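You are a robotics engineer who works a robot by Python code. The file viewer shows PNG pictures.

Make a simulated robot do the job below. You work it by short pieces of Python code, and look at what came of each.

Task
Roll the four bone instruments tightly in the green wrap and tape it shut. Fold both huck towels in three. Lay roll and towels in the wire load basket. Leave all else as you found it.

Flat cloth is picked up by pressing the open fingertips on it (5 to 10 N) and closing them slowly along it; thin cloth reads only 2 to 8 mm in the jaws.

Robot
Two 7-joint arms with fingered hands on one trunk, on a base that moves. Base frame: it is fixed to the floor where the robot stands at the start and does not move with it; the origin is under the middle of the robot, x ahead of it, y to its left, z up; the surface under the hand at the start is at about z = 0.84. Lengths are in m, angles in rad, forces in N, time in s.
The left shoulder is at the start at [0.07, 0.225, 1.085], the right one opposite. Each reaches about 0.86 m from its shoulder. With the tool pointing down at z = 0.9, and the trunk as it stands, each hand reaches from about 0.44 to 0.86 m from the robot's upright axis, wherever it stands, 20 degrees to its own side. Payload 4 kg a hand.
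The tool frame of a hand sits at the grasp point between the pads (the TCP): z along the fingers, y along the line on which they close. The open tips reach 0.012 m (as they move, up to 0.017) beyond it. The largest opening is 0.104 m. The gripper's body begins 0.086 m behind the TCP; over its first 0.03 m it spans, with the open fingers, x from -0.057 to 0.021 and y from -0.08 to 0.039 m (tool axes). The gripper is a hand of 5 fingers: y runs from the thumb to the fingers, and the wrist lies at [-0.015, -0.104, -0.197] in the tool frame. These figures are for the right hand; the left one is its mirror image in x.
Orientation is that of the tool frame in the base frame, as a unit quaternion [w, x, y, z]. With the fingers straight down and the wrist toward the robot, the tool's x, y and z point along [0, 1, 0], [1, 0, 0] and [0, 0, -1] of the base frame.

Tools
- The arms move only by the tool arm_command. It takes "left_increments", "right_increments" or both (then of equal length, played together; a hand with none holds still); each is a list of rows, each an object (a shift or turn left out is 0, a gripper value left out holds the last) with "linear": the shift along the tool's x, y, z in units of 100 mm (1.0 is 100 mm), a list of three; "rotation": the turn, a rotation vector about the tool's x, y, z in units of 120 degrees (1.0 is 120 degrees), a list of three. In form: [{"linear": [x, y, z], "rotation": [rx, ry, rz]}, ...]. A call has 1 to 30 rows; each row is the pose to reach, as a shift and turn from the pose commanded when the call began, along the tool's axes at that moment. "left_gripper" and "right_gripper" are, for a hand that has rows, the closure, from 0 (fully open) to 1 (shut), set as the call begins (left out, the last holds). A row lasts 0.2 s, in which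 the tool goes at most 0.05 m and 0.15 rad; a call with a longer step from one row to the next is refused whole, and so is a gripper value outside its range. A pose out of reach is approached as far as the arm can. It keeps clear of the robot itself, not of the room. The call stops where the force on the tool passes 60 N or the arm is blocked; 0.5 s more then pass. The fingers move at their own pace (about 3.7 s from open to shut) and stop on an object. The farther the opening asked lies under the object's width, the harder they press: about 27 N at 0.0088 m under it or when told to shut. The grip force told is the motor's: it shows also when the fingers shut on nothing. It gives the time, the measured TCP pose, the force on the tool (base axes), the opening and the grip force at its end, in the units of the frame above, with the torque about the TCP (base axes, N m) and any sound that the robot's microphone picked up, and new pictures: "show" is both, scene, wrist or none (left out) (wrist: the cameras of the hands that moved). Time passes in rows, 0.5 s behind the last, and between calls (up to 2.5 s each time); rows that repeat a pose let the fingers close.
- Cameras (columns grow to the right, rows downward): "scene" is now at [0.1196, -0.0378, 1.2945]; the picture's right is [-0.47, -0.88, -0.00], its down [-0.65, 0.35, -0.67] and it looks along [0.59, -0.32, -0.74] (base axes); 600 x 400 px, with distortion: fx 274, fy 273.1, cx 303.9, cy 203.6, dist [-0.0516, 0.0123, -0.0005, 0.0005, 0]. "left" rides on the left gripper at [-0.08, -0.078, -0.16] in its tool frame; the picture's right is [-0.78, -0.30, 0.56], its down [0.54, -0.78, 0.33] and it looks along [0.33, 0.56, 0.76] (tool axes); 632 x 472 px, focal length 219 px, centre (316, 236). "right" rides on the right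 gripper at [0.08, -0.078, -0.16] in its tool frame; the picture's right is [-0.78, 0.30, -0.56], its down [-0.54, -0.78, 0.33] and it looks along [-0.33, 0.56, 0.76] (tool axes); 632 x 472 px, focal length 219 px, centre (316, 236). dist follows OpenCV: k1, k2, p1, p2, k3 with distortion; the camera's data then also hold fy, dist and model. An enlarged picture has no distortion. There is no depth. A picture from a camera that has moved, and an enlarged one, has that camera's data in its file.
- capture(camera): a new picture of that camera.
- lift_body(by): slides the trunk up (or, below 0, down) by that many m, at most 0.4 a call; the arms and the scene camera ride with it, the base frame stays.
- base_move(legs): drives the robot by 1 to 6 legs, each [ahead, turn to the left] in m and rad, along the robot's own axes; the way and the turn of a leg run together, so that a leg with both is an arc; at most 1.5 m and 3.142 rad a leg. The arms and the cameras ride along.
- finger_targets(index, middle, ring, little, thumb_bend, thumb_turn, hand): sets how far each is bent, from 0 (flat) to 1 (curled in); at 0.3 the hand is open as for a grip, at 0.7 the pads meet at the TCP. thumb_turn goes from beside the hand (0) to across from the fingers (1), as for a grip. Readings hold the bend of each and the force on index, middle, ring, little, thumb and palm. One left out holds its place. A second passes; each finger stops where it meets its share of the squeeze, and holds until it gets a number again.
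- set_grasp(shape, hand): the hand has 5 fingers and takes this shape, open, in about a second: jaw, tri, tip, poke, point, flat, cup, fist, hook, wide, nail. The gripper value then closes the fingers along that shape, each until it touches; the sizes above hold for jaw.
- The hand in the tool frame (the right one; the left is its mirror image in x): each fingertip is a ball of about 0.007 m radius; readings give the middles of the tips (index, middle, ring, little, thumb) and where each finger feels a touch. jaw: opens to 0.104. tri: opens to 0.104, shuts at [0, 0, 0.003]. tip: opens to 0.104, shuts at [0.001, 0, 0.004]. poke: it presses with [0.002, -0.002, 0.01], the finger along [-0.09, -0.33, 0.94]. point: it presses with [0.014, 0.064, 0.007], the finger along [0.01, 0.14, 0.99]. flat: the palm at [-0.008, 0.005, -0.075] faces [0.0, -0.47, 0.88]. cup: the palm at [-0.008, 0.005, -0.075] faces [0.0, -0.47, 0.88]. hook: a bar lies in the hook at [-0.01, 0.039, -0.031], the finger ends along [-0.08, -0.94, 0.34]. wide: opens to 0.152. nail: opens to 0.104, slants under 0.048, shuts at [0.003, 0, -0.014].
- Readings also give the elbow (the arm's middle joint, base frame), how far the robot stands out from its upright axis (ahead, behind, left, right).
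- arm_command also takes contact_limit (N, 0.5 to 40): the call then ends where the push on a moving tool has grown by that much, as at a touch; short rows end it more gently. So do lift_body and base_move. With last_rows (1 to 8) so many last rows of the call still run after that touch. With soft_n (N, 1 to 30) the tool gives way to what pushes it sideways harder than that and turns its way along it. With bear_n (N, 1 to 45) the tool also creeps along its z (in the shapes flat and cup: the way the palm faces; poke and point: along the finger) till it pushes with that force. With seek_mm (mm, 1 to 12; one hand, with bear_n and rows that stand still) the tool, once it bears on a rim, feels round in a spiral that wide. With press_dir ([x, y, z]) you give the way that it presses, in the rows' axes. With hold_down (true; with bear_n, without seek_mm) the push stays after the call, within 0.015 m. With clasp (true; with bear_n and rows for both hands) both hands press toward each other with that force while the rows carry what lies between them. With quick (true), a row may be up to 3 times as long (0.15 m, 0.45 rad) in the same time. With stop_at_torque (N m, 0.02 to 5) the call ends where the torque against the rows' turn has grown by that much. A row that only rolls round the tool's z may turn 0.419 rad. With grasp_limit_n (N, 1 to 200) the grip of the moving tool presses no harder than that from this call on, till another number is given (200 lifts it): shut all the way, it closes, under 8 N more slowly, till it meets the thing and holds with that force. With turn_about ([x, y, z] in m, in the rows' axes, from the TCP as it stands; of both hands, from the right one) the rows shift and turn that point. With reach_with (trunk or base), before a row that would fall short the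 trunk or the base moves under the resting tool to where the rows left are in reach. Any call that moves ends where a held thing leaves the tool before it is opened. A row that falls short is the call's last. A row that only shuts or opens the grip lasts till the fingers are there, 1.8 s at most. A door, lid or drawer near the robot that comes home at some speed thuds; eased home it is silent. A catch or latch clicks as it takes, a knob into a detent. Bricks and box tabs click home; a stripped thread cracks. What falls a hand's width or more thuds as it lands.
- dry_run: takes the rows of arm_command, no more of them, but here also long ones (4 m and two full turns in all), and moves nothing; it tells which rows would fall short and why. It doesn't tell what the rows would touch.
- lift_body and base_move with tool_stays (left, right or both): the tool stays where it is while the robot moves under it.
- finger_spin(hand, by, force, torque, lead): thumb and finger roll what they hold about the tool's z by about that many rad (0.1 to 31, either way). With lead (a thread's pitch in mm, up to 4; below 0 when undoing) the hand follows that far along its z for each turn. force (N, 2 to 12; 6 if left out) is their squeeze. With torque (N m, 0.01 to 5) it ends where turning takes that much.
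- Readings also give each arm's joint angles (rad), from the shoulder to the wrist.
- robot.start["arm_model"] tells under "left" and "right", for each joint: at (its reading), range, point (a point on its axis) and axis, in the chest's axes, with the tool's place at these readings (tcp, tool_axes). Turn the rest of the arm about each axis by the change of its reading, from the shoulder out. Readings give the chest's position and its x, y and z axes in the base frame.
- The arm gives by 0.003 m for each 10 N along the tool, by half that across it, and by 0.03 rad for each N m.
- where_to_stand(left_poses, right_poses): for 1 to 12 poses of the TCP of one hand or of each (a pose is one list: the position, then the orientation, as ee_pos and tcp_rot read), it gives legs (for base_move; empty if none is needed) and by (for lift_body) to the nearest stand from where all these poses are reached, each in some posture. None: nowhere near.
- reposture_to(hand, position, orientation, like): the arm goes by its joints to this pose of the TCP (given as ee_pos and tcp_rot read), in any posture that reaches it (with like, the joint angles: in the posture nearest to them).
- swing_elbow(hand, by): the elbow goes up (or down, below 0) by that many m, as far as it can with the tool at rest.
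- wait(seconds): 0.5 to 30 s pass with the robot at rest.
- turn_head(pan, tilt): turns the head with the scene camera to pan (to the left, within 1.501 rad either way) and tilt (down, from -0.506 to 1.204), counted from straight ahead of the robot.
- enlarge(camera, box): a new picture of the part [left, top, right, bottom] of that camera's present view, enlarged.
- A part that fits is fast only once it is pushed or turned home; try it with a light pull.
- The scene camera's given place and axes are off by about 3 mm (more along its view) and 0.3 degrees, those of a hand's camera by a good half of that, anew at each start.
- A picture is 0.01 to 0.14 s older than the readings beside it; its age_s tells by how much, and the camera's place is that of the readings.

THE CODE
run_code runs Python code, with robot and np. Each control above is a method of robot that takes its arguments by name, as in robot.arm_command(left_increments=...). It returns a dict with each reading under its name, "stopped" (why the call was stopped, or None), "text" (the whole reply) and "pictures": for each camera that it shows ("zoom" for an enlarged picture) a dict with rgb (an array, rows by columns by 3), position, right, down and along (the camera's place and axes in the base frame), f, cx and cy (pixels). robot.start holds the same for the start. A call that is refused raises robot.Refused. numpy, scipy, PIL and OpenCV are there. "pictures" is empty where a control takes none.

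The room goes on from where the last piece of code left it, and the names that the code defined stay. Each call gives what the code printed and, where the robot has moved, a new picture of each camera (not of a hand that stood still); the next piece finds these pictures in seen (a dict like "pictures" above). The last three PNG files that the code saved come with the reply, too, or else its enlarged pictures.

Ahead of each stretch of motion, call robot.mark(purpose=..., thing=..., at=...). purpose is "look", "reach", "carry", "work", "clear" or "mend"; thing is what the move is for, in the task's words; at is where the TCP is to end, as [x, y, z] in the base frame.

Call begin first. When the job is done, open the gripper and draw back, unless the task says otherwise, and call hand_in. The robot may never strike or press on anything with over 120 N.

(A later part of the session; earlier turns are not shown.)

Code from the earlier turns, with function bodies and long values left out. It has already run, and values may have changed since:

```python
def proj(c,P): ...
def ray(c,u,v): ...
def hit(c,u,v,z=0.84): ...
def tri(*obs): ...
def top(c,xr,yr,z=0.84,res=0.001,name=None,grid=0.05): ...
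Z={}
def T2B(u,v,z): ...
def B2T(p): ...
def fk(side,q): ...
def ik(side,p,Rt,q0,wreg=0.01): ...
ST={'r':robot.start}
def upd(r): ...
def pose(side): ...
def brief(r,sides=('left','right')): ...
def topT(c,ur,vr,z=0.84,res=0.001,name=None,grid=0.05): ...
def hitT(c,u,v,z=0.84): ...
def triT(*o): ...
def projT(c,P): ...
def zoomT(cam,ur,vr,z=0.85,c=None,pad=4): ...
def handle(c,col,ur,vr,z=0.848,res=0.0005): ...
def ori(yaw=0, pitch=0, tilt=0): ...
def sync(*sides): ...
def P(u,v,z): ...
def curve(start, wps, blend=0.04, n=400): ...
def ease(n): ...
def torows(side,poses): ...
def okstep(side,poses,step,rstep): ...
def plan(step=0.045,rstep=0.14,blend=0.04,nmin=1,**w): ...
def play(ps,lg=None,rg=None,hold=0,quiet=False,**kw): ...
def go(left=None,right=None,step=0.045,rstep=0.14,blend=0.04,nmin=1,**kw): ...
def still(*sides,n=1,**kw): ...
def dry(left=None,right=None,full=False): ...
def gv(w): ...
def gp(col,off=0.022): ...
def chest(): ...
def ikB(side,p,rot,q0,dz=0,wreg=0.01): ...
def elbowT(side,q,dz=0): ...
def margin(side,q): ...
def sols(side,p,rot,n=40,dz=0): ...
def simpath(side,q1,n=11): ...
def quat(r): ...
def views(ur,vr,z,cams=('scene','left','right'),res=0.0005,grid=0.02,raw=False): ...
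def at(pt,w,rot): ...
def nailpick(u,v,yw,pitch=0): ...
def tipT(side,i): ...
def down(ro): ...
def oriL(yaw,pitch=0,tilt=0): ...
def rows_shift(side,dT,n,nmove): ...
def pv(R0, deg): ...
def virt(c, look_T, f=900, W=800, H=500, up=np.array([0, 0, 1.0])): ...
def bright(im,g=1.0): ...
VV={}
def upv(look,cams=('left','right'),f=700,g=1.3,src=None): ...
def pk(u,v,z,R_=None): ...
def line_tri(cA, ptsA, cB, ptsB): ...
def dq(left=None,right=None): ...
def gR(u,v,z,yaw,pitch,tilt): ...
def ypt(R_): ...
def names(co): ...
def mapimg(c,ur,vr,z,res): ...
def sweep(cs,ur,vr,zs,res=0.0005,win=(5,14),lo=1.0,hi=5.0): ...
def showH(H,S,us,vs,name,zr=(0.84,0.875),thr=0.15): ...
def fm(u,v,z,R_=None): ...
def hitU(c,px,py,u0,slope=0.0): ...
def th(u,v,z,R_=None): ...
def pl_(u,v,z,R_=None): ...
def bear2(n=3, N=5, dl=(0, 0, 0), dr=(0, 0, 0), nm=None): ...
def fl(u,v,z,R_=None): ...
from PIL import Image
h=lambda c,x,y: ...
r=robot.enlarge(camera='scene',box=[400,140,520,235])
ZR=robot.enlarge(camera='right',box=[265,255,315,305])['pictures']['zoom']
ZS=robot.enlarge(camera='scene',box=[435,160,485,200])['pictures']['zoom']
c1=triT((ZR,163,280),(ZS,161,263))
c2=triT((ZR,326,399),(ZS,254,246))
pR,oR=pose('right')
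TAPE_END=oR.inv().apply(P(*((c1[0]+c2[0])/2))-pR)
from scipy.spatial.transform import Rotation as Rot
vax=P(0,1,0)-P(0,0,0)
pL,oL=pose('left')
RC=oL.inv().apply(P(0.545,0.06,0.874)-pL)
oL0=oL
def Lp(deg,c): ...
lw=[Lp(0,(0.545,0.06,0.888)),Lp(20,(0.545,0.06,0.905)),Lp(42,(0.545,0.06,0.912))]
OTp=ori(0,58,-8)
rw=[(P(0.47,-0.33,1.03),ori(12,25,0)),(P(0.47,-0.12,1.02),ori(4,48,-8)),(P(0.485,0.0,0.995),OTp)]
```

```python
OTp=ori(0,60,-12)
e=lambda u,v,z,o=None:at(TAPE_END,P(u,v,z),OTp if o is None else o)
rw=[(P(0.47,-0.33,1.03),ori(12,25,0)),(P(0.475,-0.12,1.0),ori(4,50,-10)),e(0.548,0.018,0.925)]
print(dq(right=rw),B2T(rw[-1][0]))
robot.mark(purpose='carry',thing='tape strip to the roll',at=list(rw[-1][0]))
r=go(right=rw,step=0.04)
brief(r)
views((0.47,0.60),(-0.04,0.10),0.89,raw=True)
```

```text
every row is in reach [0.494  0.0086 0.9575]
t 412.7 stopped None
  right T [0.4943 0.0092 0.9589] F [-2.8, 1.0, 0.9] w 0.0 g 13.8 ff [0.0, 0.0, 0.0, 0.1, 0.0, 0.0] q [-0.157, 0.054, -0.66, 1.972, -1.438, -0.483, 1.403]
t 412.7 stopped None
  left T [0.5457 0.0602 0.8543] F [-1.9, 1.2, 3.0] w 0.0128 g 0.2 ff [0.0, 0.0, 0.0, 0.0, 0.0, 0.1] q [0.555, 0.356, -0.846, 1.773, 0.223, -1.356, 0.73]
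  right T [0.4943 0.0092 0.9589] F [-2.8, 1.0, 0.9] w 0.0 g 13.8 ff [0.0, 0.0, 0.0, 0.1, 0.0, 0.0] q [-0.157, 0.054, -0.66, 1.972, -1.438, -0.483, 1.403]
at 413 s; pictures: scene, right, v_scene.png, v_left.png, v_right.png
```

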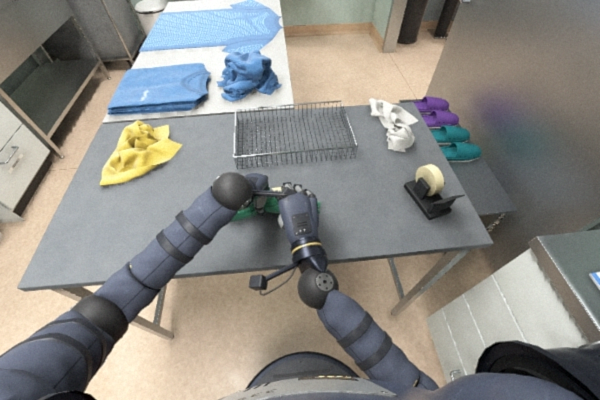

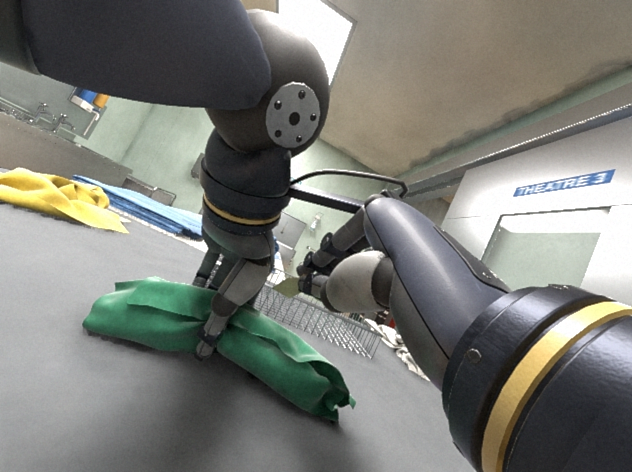

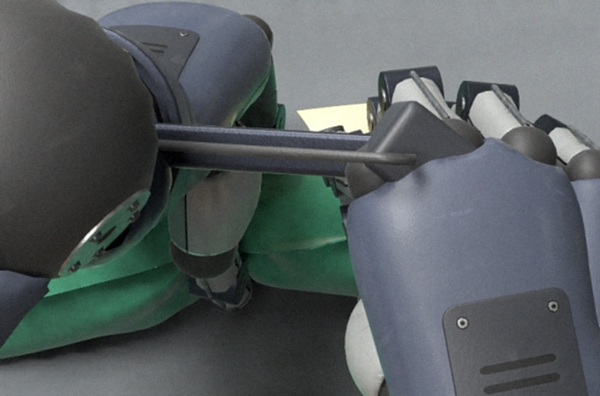

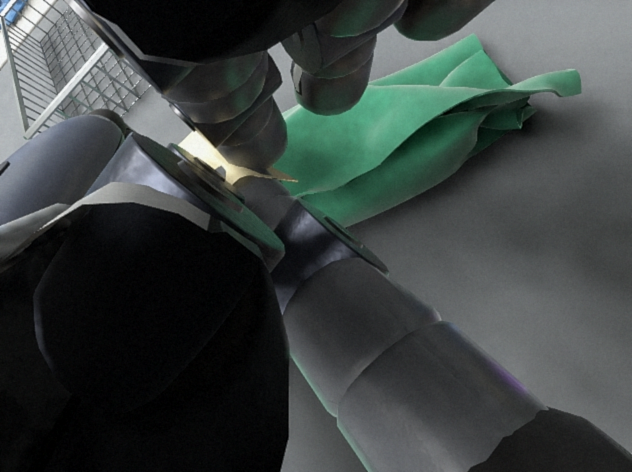

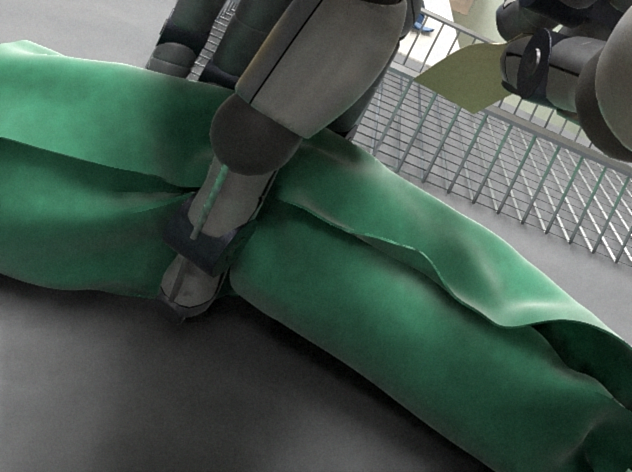

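```python
Lv=VV['left']; Rz=Z['right']
print('kink',triT((Lv,420,328),(Rz,420,250)))
print('k2',triT((Lv,530,401),(Rz,497,324)))
print('k0',triT((Lv,300,320),(Rz,300,207)))
print('cam',np.round(B2T(Rz['position']),3))
# silhouettes: top from right cam assuming u=0.55, bottom assuming u=0.535
for px in [(345,140),(380,165),(440,205),(520,265)]:
    print('top',px,[np.round(hitU(Rz,px[0],px[1],u),4) for u in (0.55,0.56)])
for px in [(245,305),(330,355),(420,420)]:
    print('bot',px,[np.round(hitU(Rz,px[0],px[1],u),4) for u in (0.53,0.54)])
for px in [(350,168),(450,205),(560,260)]:
    print('far sil',px,[np.round(hitT(Lv,px[0],px[1],z),4) for z in (0.88,0.89)])
for px in [(280,348),(400,405),(520,470)]:
    print('near sil',px,[np.round(hitT(Lv,px[0],px[1],z),4) for z in (0.86,0.87)])
print('tape end',B2T(pose('right')[0]+pose('right')[1].apply(TAPE_END)), projT(Rz,B2T(pose('right')[0]+pose('right')[1].apply(TAPE_END))))
```

```text
kink (array([0.5196, 0.0092, 0.8875]), array([0.0009, 0.0009]))
k2 (array([ 0.5116, -0.0188,  0.8801]), array([0.0012, 0.0012]))
k0 (array([0.517 , 0.042 , 0.8853]), array([0.0048, 0.0048]))
cam [0.306 0.055 0.979]
top (345, 140) [array([0.55  , 0.0419, 0.8979]), array([0.56  , 0.0413, 0.8946])]
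top (380, 165) [array([0.55  , 0.0281, 0.8949]), array([0.56  , 0.027 , 0.8915])]
top (440, 205) [array([0.55  , 0.0044, 0.8906]), array([0.56  , 0.0023, 0.8869])]
top (520, 265) [array([ 0.55  , -0.0294,  0.8825]), array([ 0.56  , -0.0329,  0.8785])]
bot (245, 305) [array([0.53  , 0.0472, 0.8507]), array([0.54  , 0.0469, 0.8449])]
bot (330, 355) [array([0.53  , 0.0183, 0.8458]), array([0.54  , 0.0167, 0.8398])]
bot (420, 420) [array([ 0.53  , -0.0152,  0.8371]), array([ 0.54  , -0.0183,  0.8308])]
far sil (350, 168) [array([0.5707, 0.0424, 0.88  ]), array([0.5617, 0.0389, 0.89  ])]
far sil (450, 205) [array([0.5641, 0.0102, 0.88  ]), array([0.5557, 0.0091, 0.89  ])]
far sil (560, 260) [array([ 0.5528, -0.0225,  0.88  ]), array([ 0.5453, -0.0211,  0.89  ])]
near sil (280, 348) [array([0.5176, 0.0475, 0.86  ]), array([0.5133, 0.0441, 0.87  ])]
near sil (400, 405) [array([0.5101, 0.0108, 0.86  ]), array([0.5064, 0.0098, 0.87  ])]
near sil (520, 470) [array([ 0.5016, -0.0223,  0.86  ]), array([ 0.4984, -0.0211,  0.87  ])]
tape end [0.5482 0.0187 0.9263] [450.1895  90.0985]
at 413 s; pictures: none, as the robot has not moved
```

```python
OTp=ori(-9,62,-12)
rw=[e(0.557,0.016,0.903),e(0.558,0.016,0.880)]
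print(dq(right=rw),B2T(rw[-1][0]))
robot.mark(purpose='work',thing='stick the tape on the wrap',at=list(rw[-1][0]))
r=go(right=rw,step=0.012,contact_limit=8)
brief(r)
views((0.48,0.58),(-0.03,0.08),0.89,raw=True,cams=('left','right'))
```

```text
every row is in reach [0.5021 0.0154 0.9106]
t 415.3 stopped None
  right T [0.5022 0.0153 0.9115] F [-5.3, 0.1, 1.1] w 0.0 g 14.0 ff [0.0, 0.0, 0.0, 0.0, 0.0, 0.0] q [-0.056, 0.058, -0.81, 1.726, -1.726, -0.801, 1.73]
t 415.3 stopped None
  left T [0.5459 0.0603 0.8543] F [-2.5, 0.0, 2.4] w 0.0128 g 0.9 ff [0.0, 0.0, 0.0, 0.1, 0.0, 0.1] q [0.555, 0.356, -0.846, 1.773, 0.223, -1.356, 0.73]
  right T [0.5022 0.0153 0.9115] F [-5.3, 0.1, 1.1] w 0.0 g 14.0 ff [0.0, 0.0, 0.0, 0.0, 0.0, 0.0] q [-0.056, 0.058, -0.81, 1.726, -1.726, -0.801, 1.73]
at 415 s; pictures: scene, right, v_left.png, v_right.png
```

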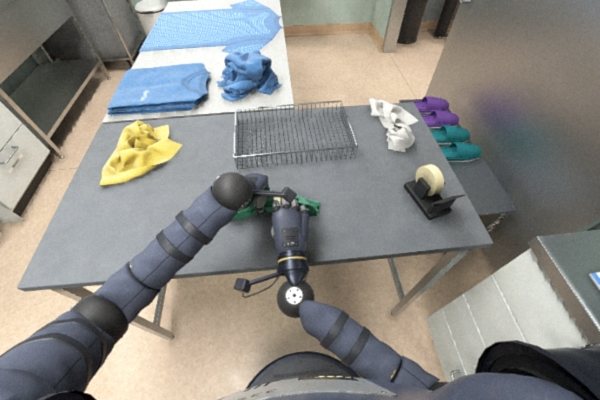

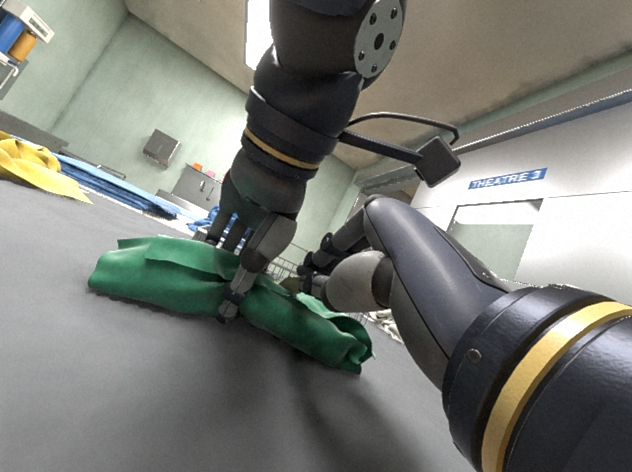

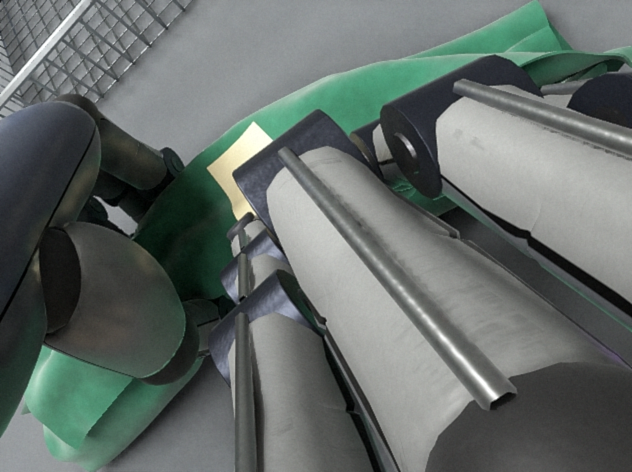

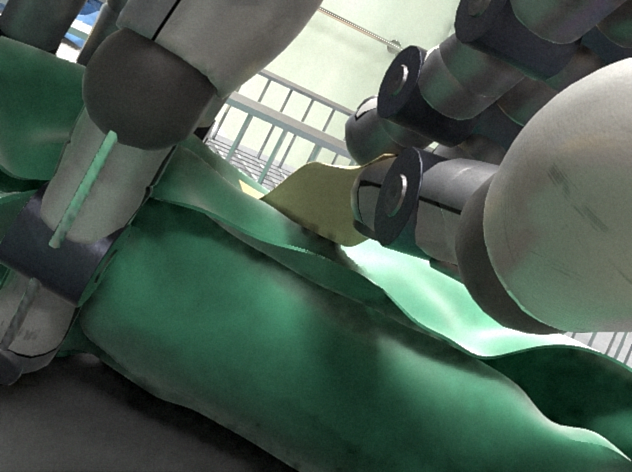

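```python
Z0={k:dict(v) for k,v in Z.items()}
pR,oR=pose('right'); p0=B2T(pR)
rw=[(P(0.500,0.0157,0.900),OTp),(P(0.493,0.0168,0.892),OTp)]
robot.mark(purpose='work',thing='pull the wrap tight by the tape',at=list(rw[-1][0]))
r=go(right=rw,step=0.005)
brief(r)
views((0.48,0.58),(-0.03,0.08),0.89,raw=True,cams=('left','right'))
```

```text
t 416.8 stopped None
  right T [0.493  0.0176 0.8927] F [-3.7, 0.8, 0.1] w 0.0 g 13.7 ff [0.0, 0.0, 0.0, 0.0, 0.0, 0.0] q [-0.061, 0.07, -0.838, 1.679, -1.775, -0.84, 1.803]
t 416.8 stopped None
  left T [0.5458 0.0603 0.8544] F [-2.6, -0.1, 2.3] w 0.0128 g 0.1 ff [0.0, 0.1, 0.0, 0.1, 0.1, 0.0] q [0.555, 0.356, -0.846, 1.775, 0.223, -1.356, 0.728]
  right T [0.493  0.0176 0.8927] F [-3.7, 0.8, 0.1] w 0.0 g 13.7 ff [0.0, 0.0, 0.0, 0.0, 0.0, 0.0] q [-0.061, 0.07, -0.838, 1.679, -1.775, -0.84, 1.803]
at 417 s; pictures: scene, right, v_left.png, v_right.png
```

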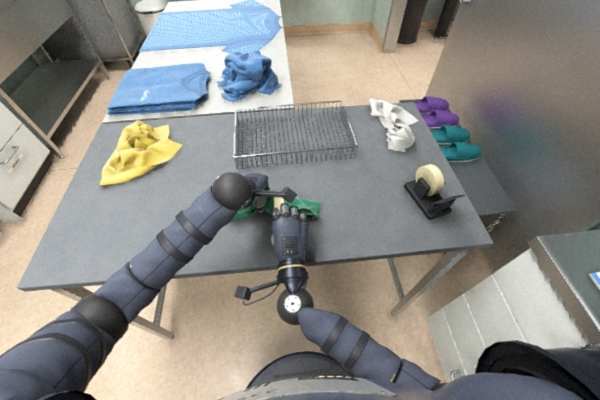

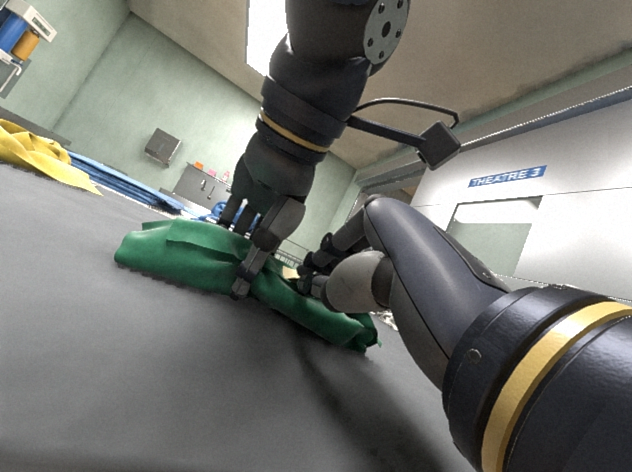

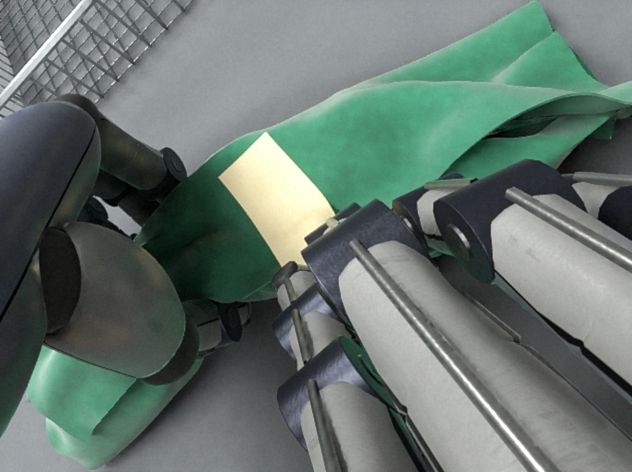

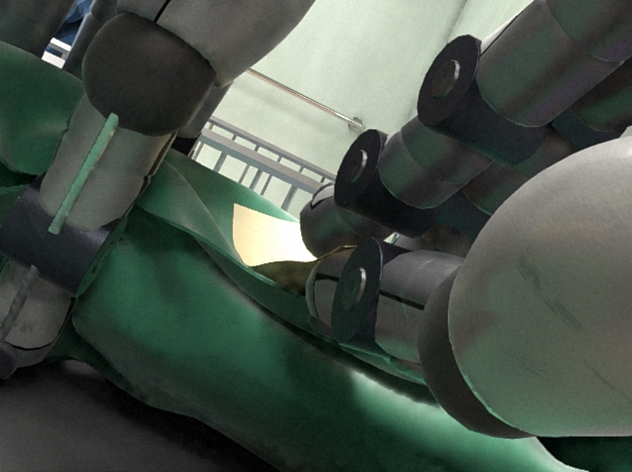

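```python
Z1={k:dict(v) for k,v in Z.items()}
rw=[(P(0.483,0.0184,0.891),OTp)]
r=go(right=rw,step=0.004)
brief(r)
views((0.48,0.58),(-0.03,0.08),0.89,raw=True,cams=('left','right'))
Image.fromarray(np.hstack([Z1['left']['rgb'],Z['left']['rgb']])).save('cmp.png')
```

```text
t 417.8 stopped None
  right T [0.4833 0.0183 0.8923] F [-1.3, -0.6, 0.6] w 0.0 g 13.7 ff [0.0, 0.0, 0.0, 0.1, 0.0, 0.0] q [-0.08, 0.075, -0.85, 1.693, -1.787, -0.853, 1.803]
t 417.8 stopped None
  left T [0.5457 0.0604 0.8541] F [-2.9, 0.1, 2.2] w 0.0128 g 0.1 ff [0.0, 0.1, 0.0, 0.0, 0.0, 0.0] q [0.555, 0.356, -0.846, 1.773, 0.223, -1.356, 0.73]
  right T [0.4833 0.0183 0.8923] F [-1.3, -0.6, 0.6] w 0.0 g 13.7 ff [0.0, 0.0, 0.0, 0.1, 0.0, 0.0] q [-0.08, 0.075, -0.85, 1.693, -1.787, -0.853, 1.803]
at 418 s; pictures: scene, right, v_left.png, v_right.png, cmp.png
```

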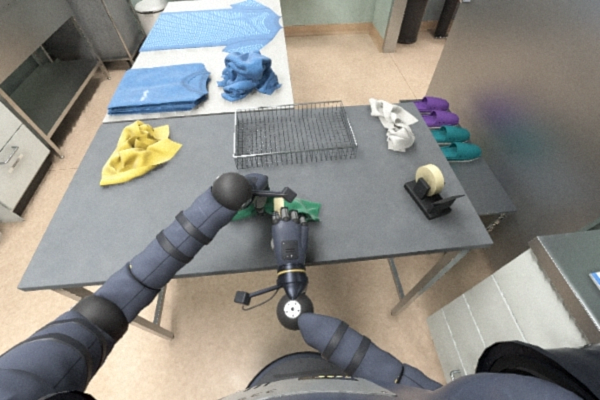

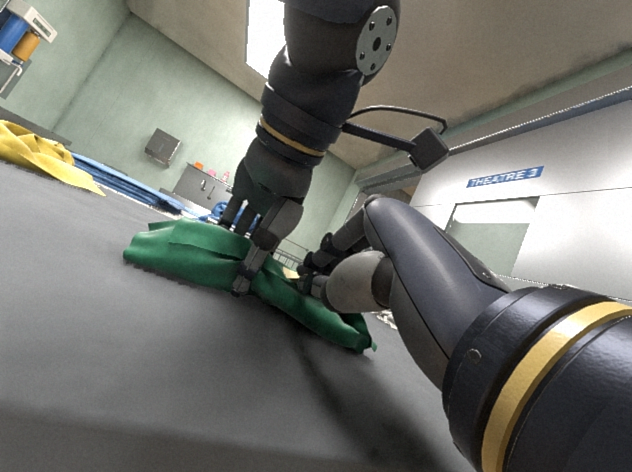

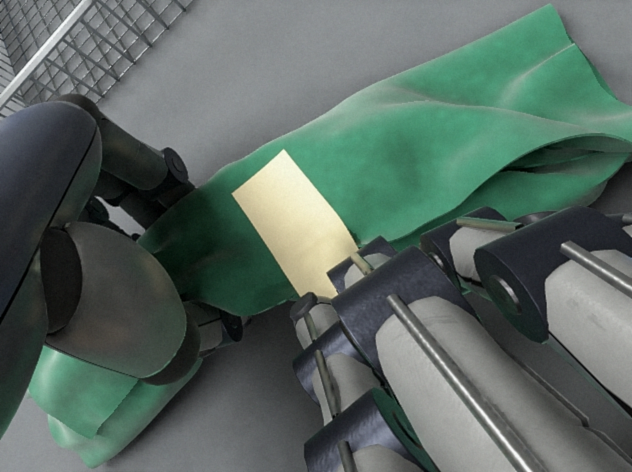

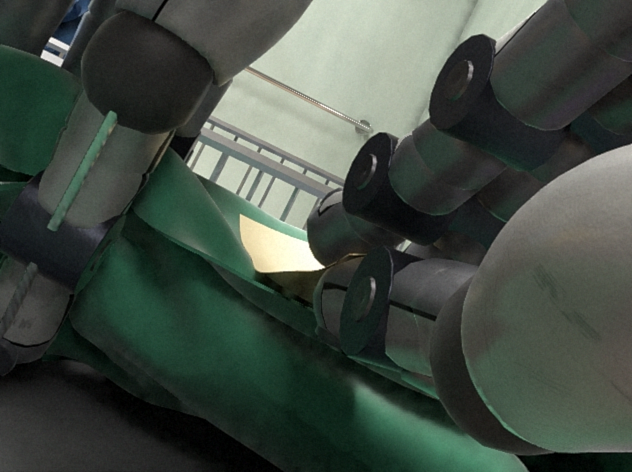

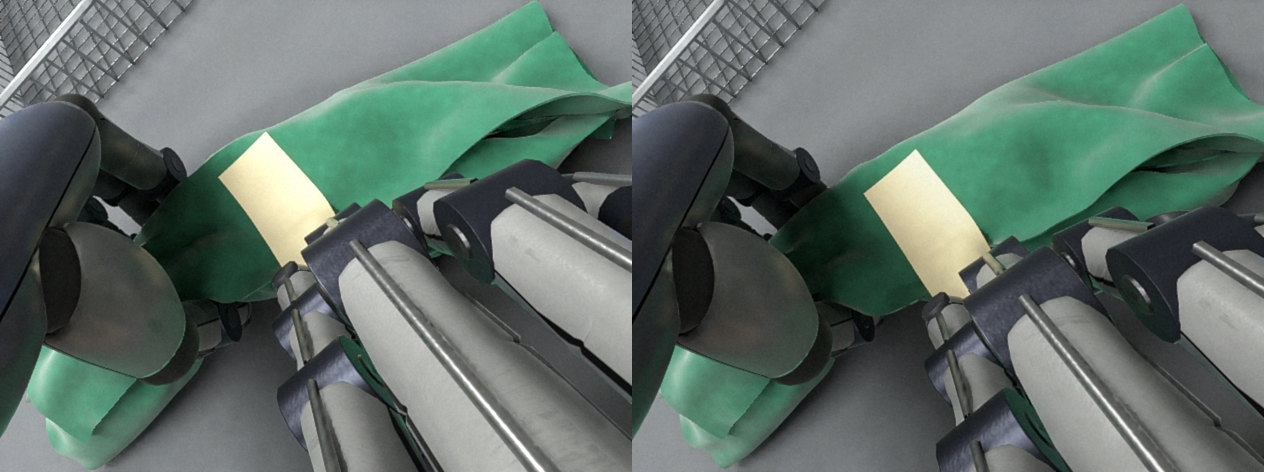

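```python
Z1={k:dict(v) for k,v in Z.items()}
rw=[(P(0.471,0.0215,0.890),OTp)]
r=go(right=rw,step=0.004)
r=upd(robot.wait(seconds=0.5)) or ST['r']
brief(ST['r'])
views((0.46,0.58),(-0.04,0.09),0.885,raw=True,cams=('scene','left','right'))
```

```text
t 419.3 stopped None
  right T [0.4712 0.0216 0.8906] F [-0.2, -1.8, 1.1] w 0.0 g 14.1 ff [0.0, 0.1, 0.0, 0.0, 0.0, 0.0] q [-0.103, 0.079, -0.869, 1.702, -1.805, -0.873, 1.806]
t 419.9 stopped None
  left T [0.5457 0.0604 0.8544] F [-3.3, 0.0, 2.3] w 0.0128 g 0.2 ff [0.1, 0.1, 0.0, 0.0, 0.1, 0.1] q [0.555, 0.356, -0.846, 1.775, 0.223, -1.356, 0.728]
  right T [0.4712 0.0215 0.8907] F [-0.2, -1.7, 1.1] w 0.0 g 13.6 ff [0.0, 0.0, 0.1, 0.0, 0.0, 0.0] q [-0.103, 0.079, -0.869, 1.702, -1.806, -0.873, 1.806]
at 420 s; pictures: scene, right, v_scene.png, v_left.png, v_right.png
```

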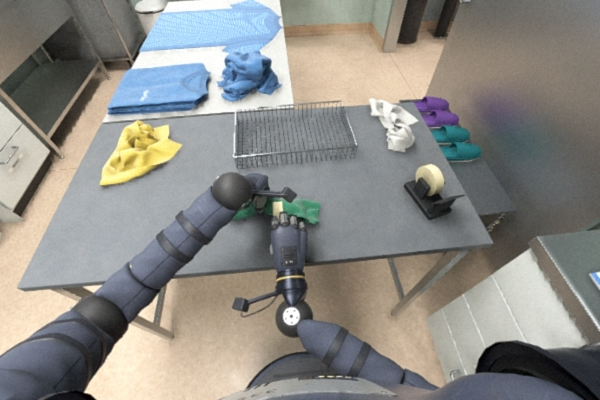

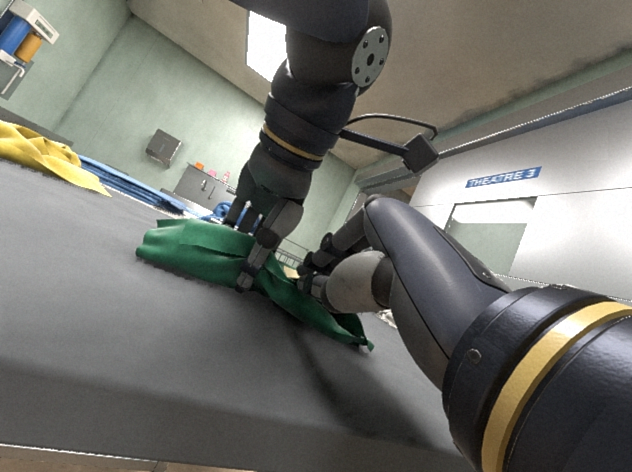

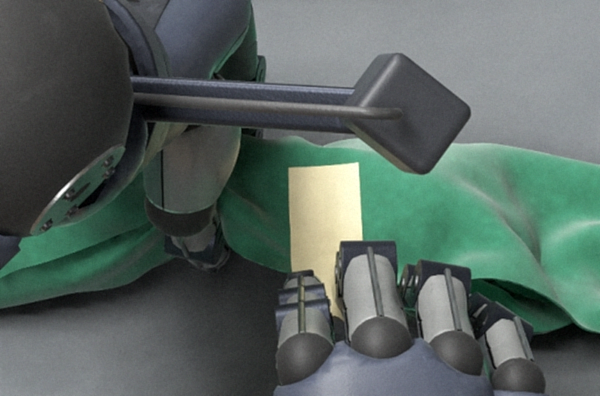

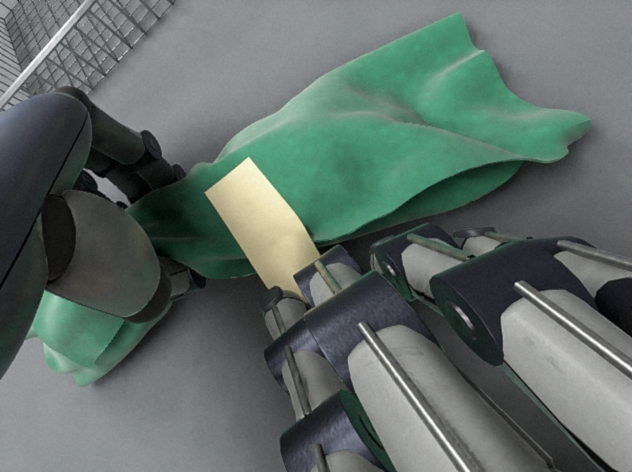

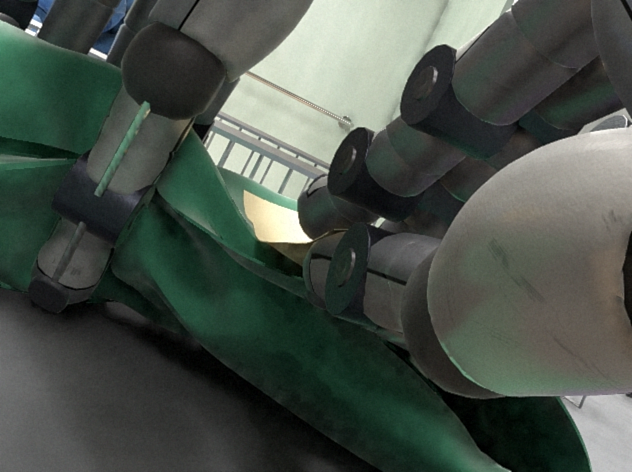

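```python
Z1={k:dict(v) for k,v in Z.items()}
rw=[(P(0.461,0.0235,0.889),OTp)]
r=go(right=rw,step=0.004)
brief(ST['r'])
views((0.45,0.58),(-0.06,0.11),0.885,raw=True,cams=('scene','left','right'))
```

```text
t 420.8 stopped None
  right T [0.4616 0.0234 0.89  ] F [0.1, -1.3, -0.3] w 0.0 g 13.9 ff [0.0, 0.0, 0.0, 0.0, 0.0, 0.1] q [-0.119, 0.082, -0.883, 1.71, -1.822, -0.888, 1.808]
t 420.8 stopped None
  left T [0.5455 0.0602 0.8542] F [-3.6, 0.2, 2.3] w 0.0132 g 1.2 ff [0.0, 0.1, 0.1, 0.3, 0.0, 0.1] q [0.555, 0.356, -0.848, 1.775, 0.223, -1.356, 0.728]
  right T [0.4616 0.0234 0.89  ] F [0.1, -1.3, -0.3] w 0.0 g 13.9 ff [0.0, 0.0, 0.0, 0.0, 0.0, 0.1] q [-0.119, 0.082, -0.883, 1.71, -1.822, -0.888, 1.808]
at 421 s; pictures: scene, right, v_scene.png, v_left.png, v_right.png
```

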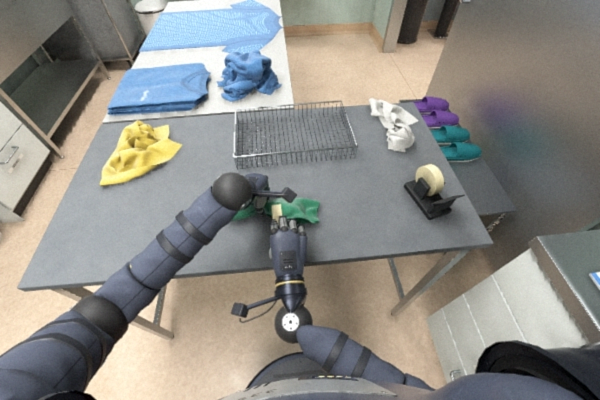

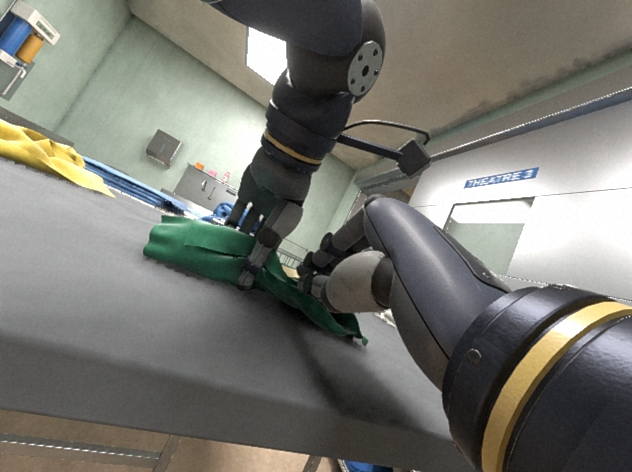

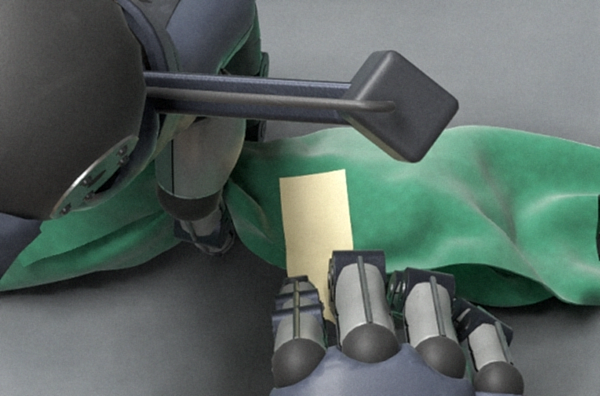

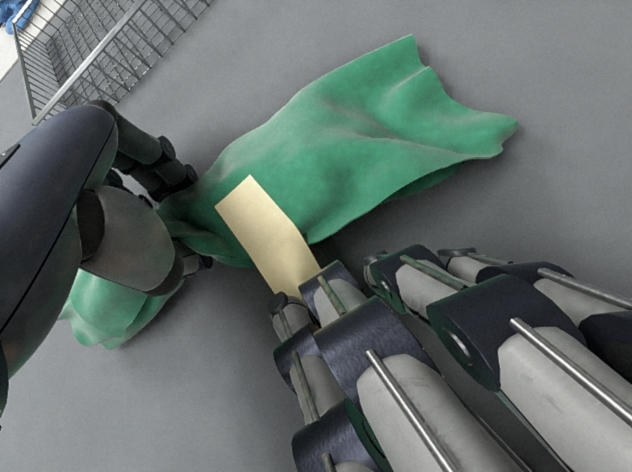

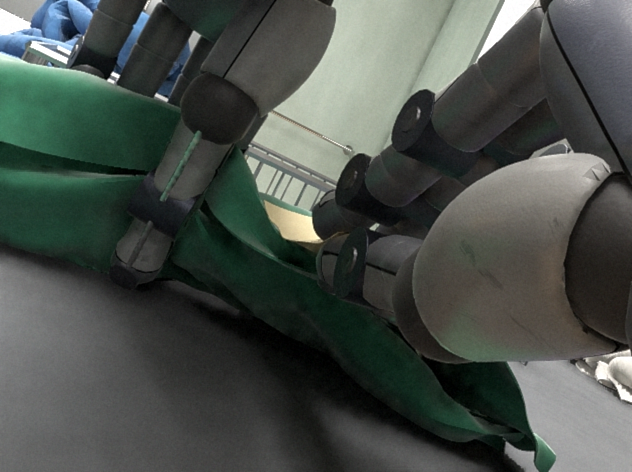

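```python
topT(Z['scene'],(0.45,0.60),(-0.09,0.18),z=0.875,res=0.0004,name='t_scene.png',grid=0.02)
topT(Z['left'],(0.45,0.60),(-0.09,0.18),z=0.875,res=0.0004,name='t_left.png',grid=0.02)
upv((0.52,0.02,0.868),cams=('right',),f=900)
print(np.round(B2T(VV['right']['position']),3))
print('tape c',triT((Z['scene'],280,178),(Z['left'],214,207)),triT((Z['scene'],345,169),(Z['left'],250,175)))
print('edge@tape',triT((Z['scene'],287,270),(Z['left'],253,267)))
```

```text
[0.282 0.099 0.904]
tape c (array([0.514 , 0.0314, 0.8962]), array([0.0011, 0.0011])) (array([0.5121, 0.0093, 0.9009]), array([0.0016, 0.0016]))
edge@tape (array([0.4882, 0.0336, 0.8794]), array([0.0033, 0.0033]))
at 421 s; pictures: t_scene.png, t_left.png, u_right.png
```

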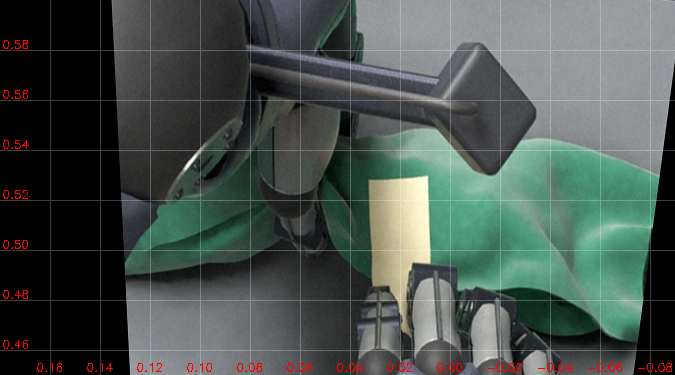

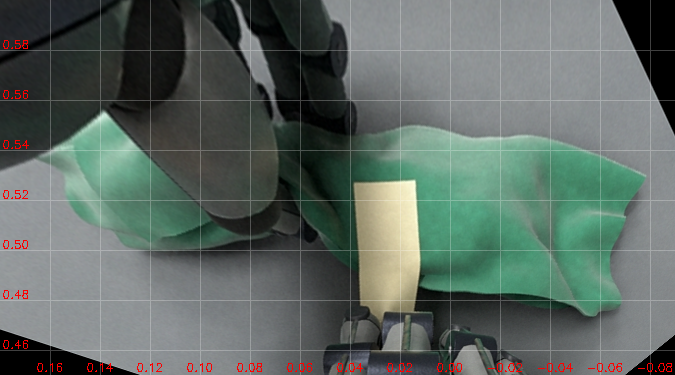

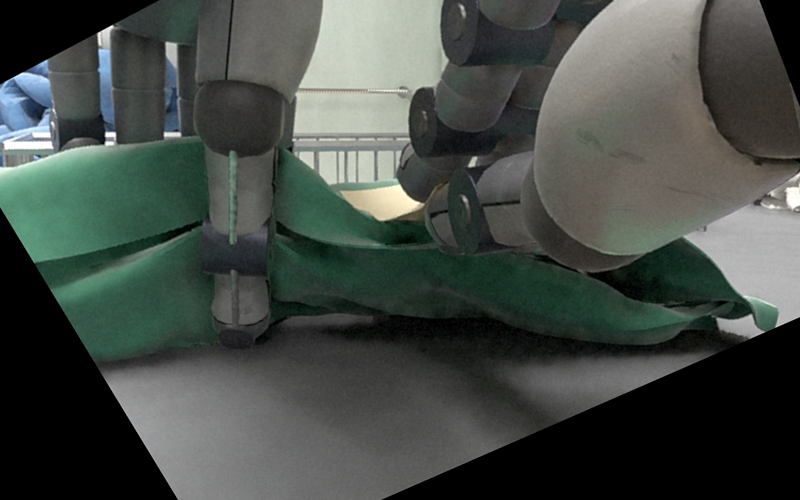

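```python
sync()
fY=np.array([np.cos(np.radians(10)),-np.sin(np.radians(10)),0]); lY=np.array([np.sin(np.radians(10)),np.cos(np.radians(10)),0]); up=np.array([0,0,1.])
pL,oL0=pose('left'); C0=np.array([0.538,0.06,0.871]); RC=oL0.inv().apply(P(*C0)-pL)
lax=P(*lY)-P(0,0,0)
BALL=np.array([-0.002,0.007,0.004])
pR,oR=pose('right'); B0=B2T(pR+oR.apply(BALL)); l0=(B0-C0)@lY
print(RC,B0,(B0-C0)@fY,l0)
Rr,rb=0.0185,0.0075
Lc=0.0627
def wind(th,phw,dz,p=64,slack=0.0):
    C=C0+dz*up
    lp=at(RC,P(*C),Rot.from_rotvec(lax*np.radians(th))*oL0)
    ph=np.radians(phw); Lf=Lc-slack-Rr*np.radians(phw+th)-rb*np.radians(phw-p+90)
    n=-np.sin(ph)*fY+np.cos(ph)*up; t=-np.cos(ph)*fY-np.sin(ph)*up
    B=C-0.003*fY-0.001*up+l0*lY+(Rr+rb)*n+Lf*t
    return lp,at(BALL,P(*B),ori(-9,p,-12)),Lf,B
seq=[(0,0,0.004,62),(12,10,0.016,62),(25,20,0.026,63),(38,30,0.032,64),(48,42,0.035,65)]
W_=[wind(*s) for s in seq]
for w in W_: print(np.round(B2T(w[0][0]),4),np.round(B2T(w[1][0]),4),round(w[2],4))
print(dq(left=[w[0] for w in W_],right=[w[1] for w in W_]))
```

```text
[-0.0016 -0.007  -0.0169] [0.4684 0.0212 0.8941] -0.061755615281487326 -0.05031566808796843
[0.5455 0.0602 0.8582] [0.4613 0.0234 0.8959] 0.059
[0.5419 0.0609 0.869 ] [0.4659 0.0226 0.8987] 0.0506
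[0.5378 0.0616 0.8787] [0.4719 0.0216 0.9018] 0.042
[0.5338 0.0623 0.8852] [0.4783 0.0205 0.9034] 0.0334
[0.5308 0.0628 0.8893] [0.4844 0.0194 0.9032] 0.0249
every row is in reach
at 421 s; pictures: scene
```

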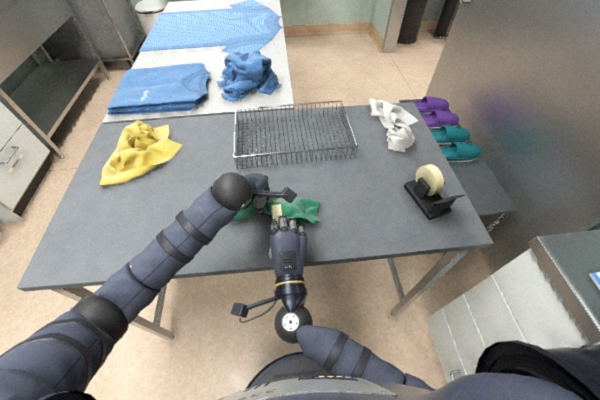

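```python
def torows(side,lst):
    p,o=pose(side)
    return [{'linear':list(o.inv().apply(q-p)/0.1),'rotation':list((o.inv()*w).as_rotvec()/np.radians(120))} for q,w in lst]
def direct(left=None,right=None,**kw):
    a={}
    if left: a['left_increments']=torows('left',left)
    if right: a['right_increments']=torows('right',right)
    r=robot.arm_command(**a,**kw); upd(r); sync(); brief(r); return r
sq=np.array(seq,float); sq=np.vstack([[0,0,0,62],sq])
tt=np.linspace(0,len(sq)-1,16)[1:]
D=[wind(*[np.interp(t,np.arange(len(sq)),sq[:,k]) for k in range(4)]) for t in tt]
robot.mark(purpose='work',thing='wind the wrap and tape tight round the instruments',at=list(D[-1][1][0]))
r=direct(left=[d[0] for d in D],right=[d[1] for d in D])
views((0.46,0.59),(-0.06,0.12),0.90,raw=True,cams=('scene','left','right'))
```

```text
t 424.4 stopped None
  left T [0.531  0.0628 0.8904] F [-2.1, 1.4, 0.9] w 0.0124 g 0.6 ff [0.1, 0.0, 0.0, 0.0, 0.0, 0.1] q [1.059, 0.155, -1.03, 1.056, 0.998, -1.813, 0.576]
  right T [0.4841 0.0201 0.9028] F [-4.3, 1.5, -1.8] w 0.0 g 13.9 ff [0.0, 0.1, 0.1, 0.0, 0.0, 0.0] q [-0.059, 0.091, -0.873, 1.689, -1.831, -0.873, 1.829]
at 425 s; pictures: scene, right, left, v_scene.png, v_left.png, v_right.png
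```

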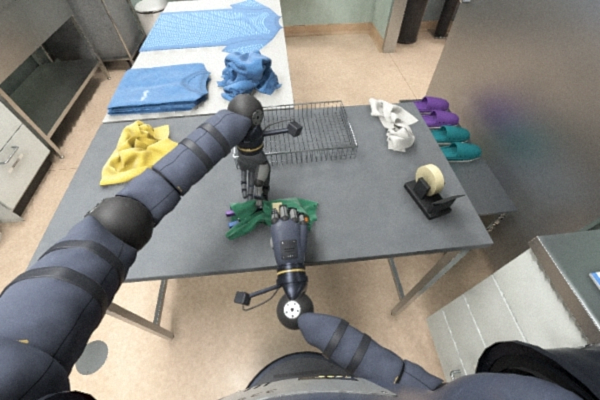

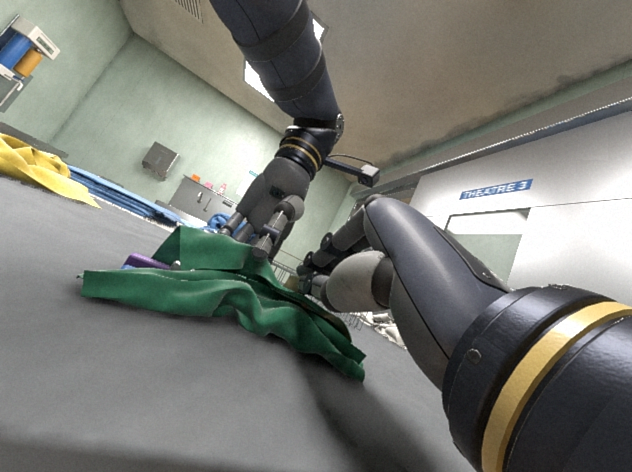

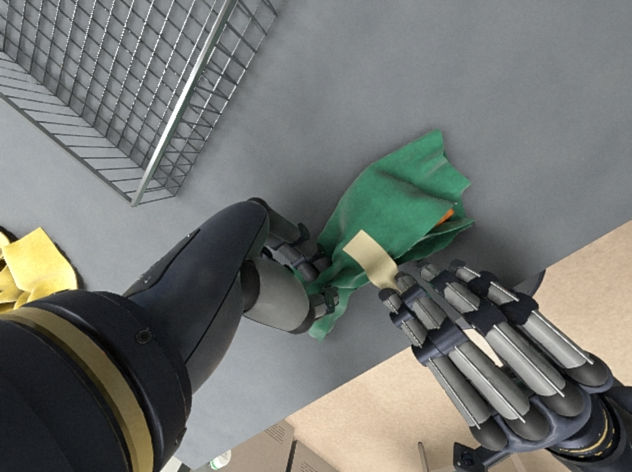

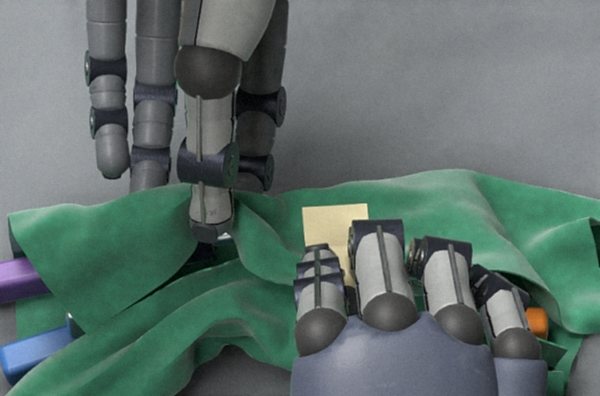

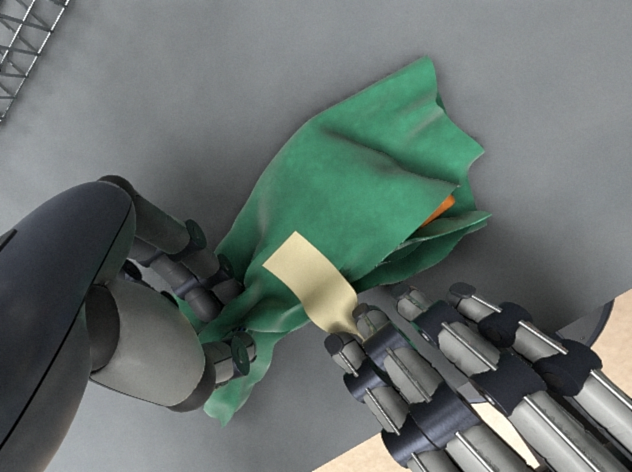

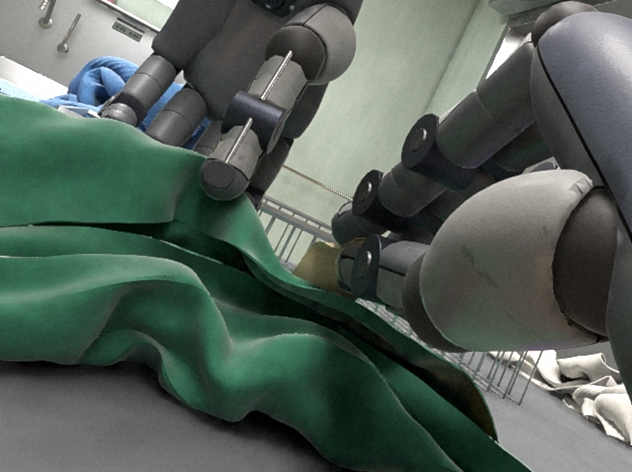

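```python
views((0.42,0.60),(-0.10,0.21),0.86,raw=True,cams=('scene','left','right'))
print([np.round(tipT('left',i),4) for i in range(5)])
print([np.round(tipT('right',i),4) for i in range(5)])
topT(Z['scene'],(0.40,0.62),(-0.11,0.22),z=0.852,res=0.0004,name='t_scene.png',grid=0.02)
topT(Z['left'],(0.40,0.62),(-0.11,0.22),z=0.852,res=0.0004,name='t_left.png',grid=0.02)
upv((0.50,0.06,0.86),cams=('right',),f=520)
```

```text
[array([0.5341, 0.0562, 0.881 ]), array([0.5371, 0.0729, 0.8795]), array([0.5389, 0.0898, 0.8868]), array([0.5546, 0.1008, 0.8907]), array([0.5172, 0.0644, 0.9008])]
[array([0.4893, 0.0262, 0.9053]), array([0.4889, 0.0105, 0.9009]), array([ 0.485 , -0.0077,  0.8993]), array([ 0.4752, -0.0237,  0.905 ]), array([0.485 , 0.0209, 0.8953])]
at 425 s; pictures: t_scene.png, t_left.png, u_right.png
```

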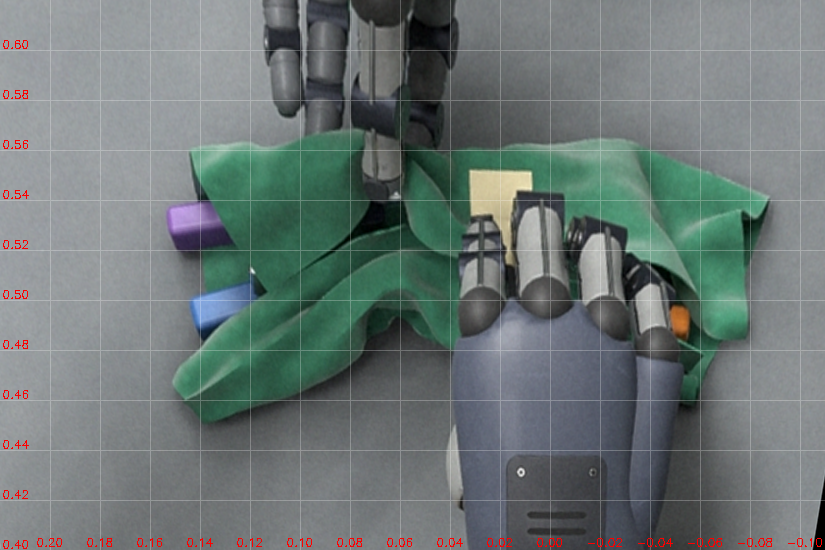

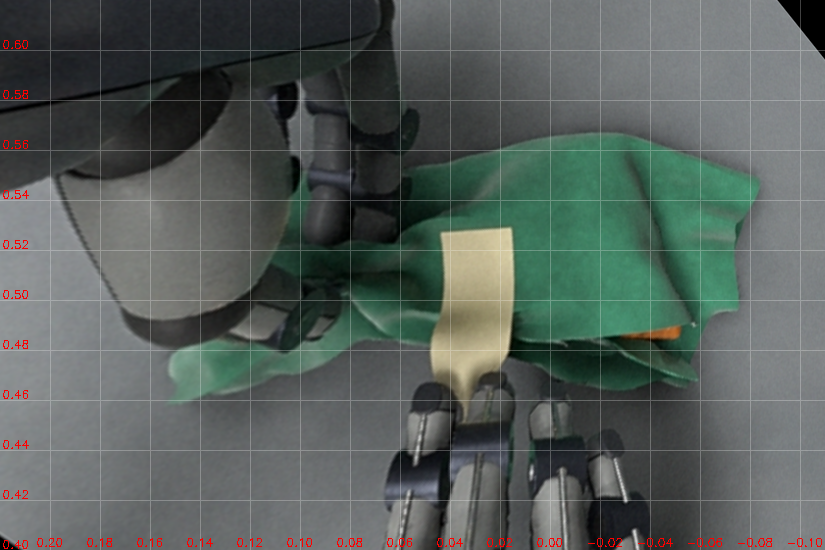

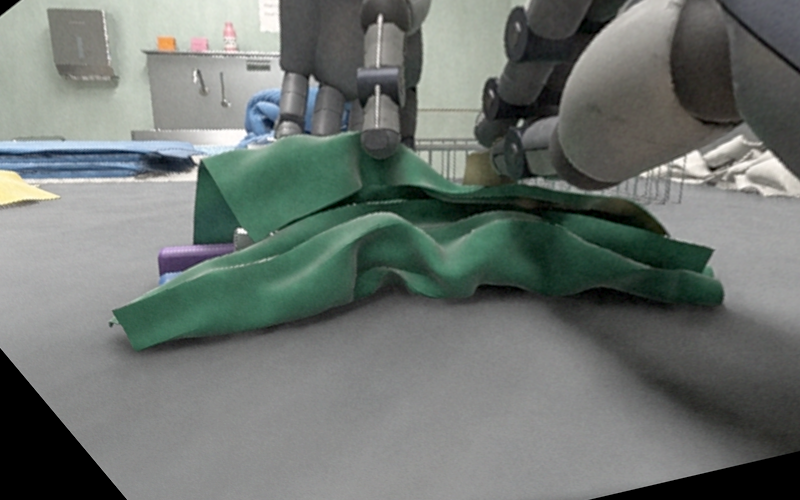

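```python
sync()
pL,oL=pose('left')
lw=[(P(0.540,0.068,0.915),ori(-10,-42,4)),(P(0.535,0.12,0.955),ori(-5,-20,20)),(P(0.50,0.17,0.965),ori(0,5,30))]
print(dq(left=lw))
robot.mark(purpose='mend',thing='open the slipped wrap',at=list(lw[-1][0]))
r=still('left',n=1,lg=gv(0.035))
r=go(left=lw,step=0.03)
rw=[(P(0.505,0.019,0.928),ori(-6,50,-14)),(P(0.545,0.018,0.947),ori(-3,22,-18)),(P(0.595,0.018,0.942),ori(0,-12,-20))]
print(dq(right=rw))
r=go(right=rw,step=0.015)
views((0.42,0.62),(-0.10,0.20),0.86,raw=True)
```

```text
every row is in reach
t 425.6 stopped None
  left T [0.5313 0.0627 0.8895] F [-3.0, 0.3, 0.0] w 0.0356 g 0.1 ff [0.0, 0.0, 0.0, 0.0, 0.0, 0.1] q [1.058, 0.155, -1.03, 1.054, 0.997, -1.81, 0.574]
t 428.3 stopped None
  left T [0.4999 0.1699 0.9656] F [-1.8, -0.7, -0.7] w 0.0356 g 0.0 ff [0.1, 0.0, 0.0, 0.0, 0.0, 0.0] q [0.37, 0.956, -0.536, 2.157, 0.806, -0.953, 1.002]
every row is in reach
t 431.3 stopped None
  right T [0.5953 0.018  0.9419] F [-3.5, 1.3, -1.4] w 0.0 g 14.3 ff [0.1, 0.0, 0.1, 0.1, 0.0, 0.1] q [0.812, 0.138, -0.717, 1.491, 0.543, -1.485, 0.911]
at 431 s; pictures: scene, right, left, v_scene.png, v_left.png, v_right.png
```

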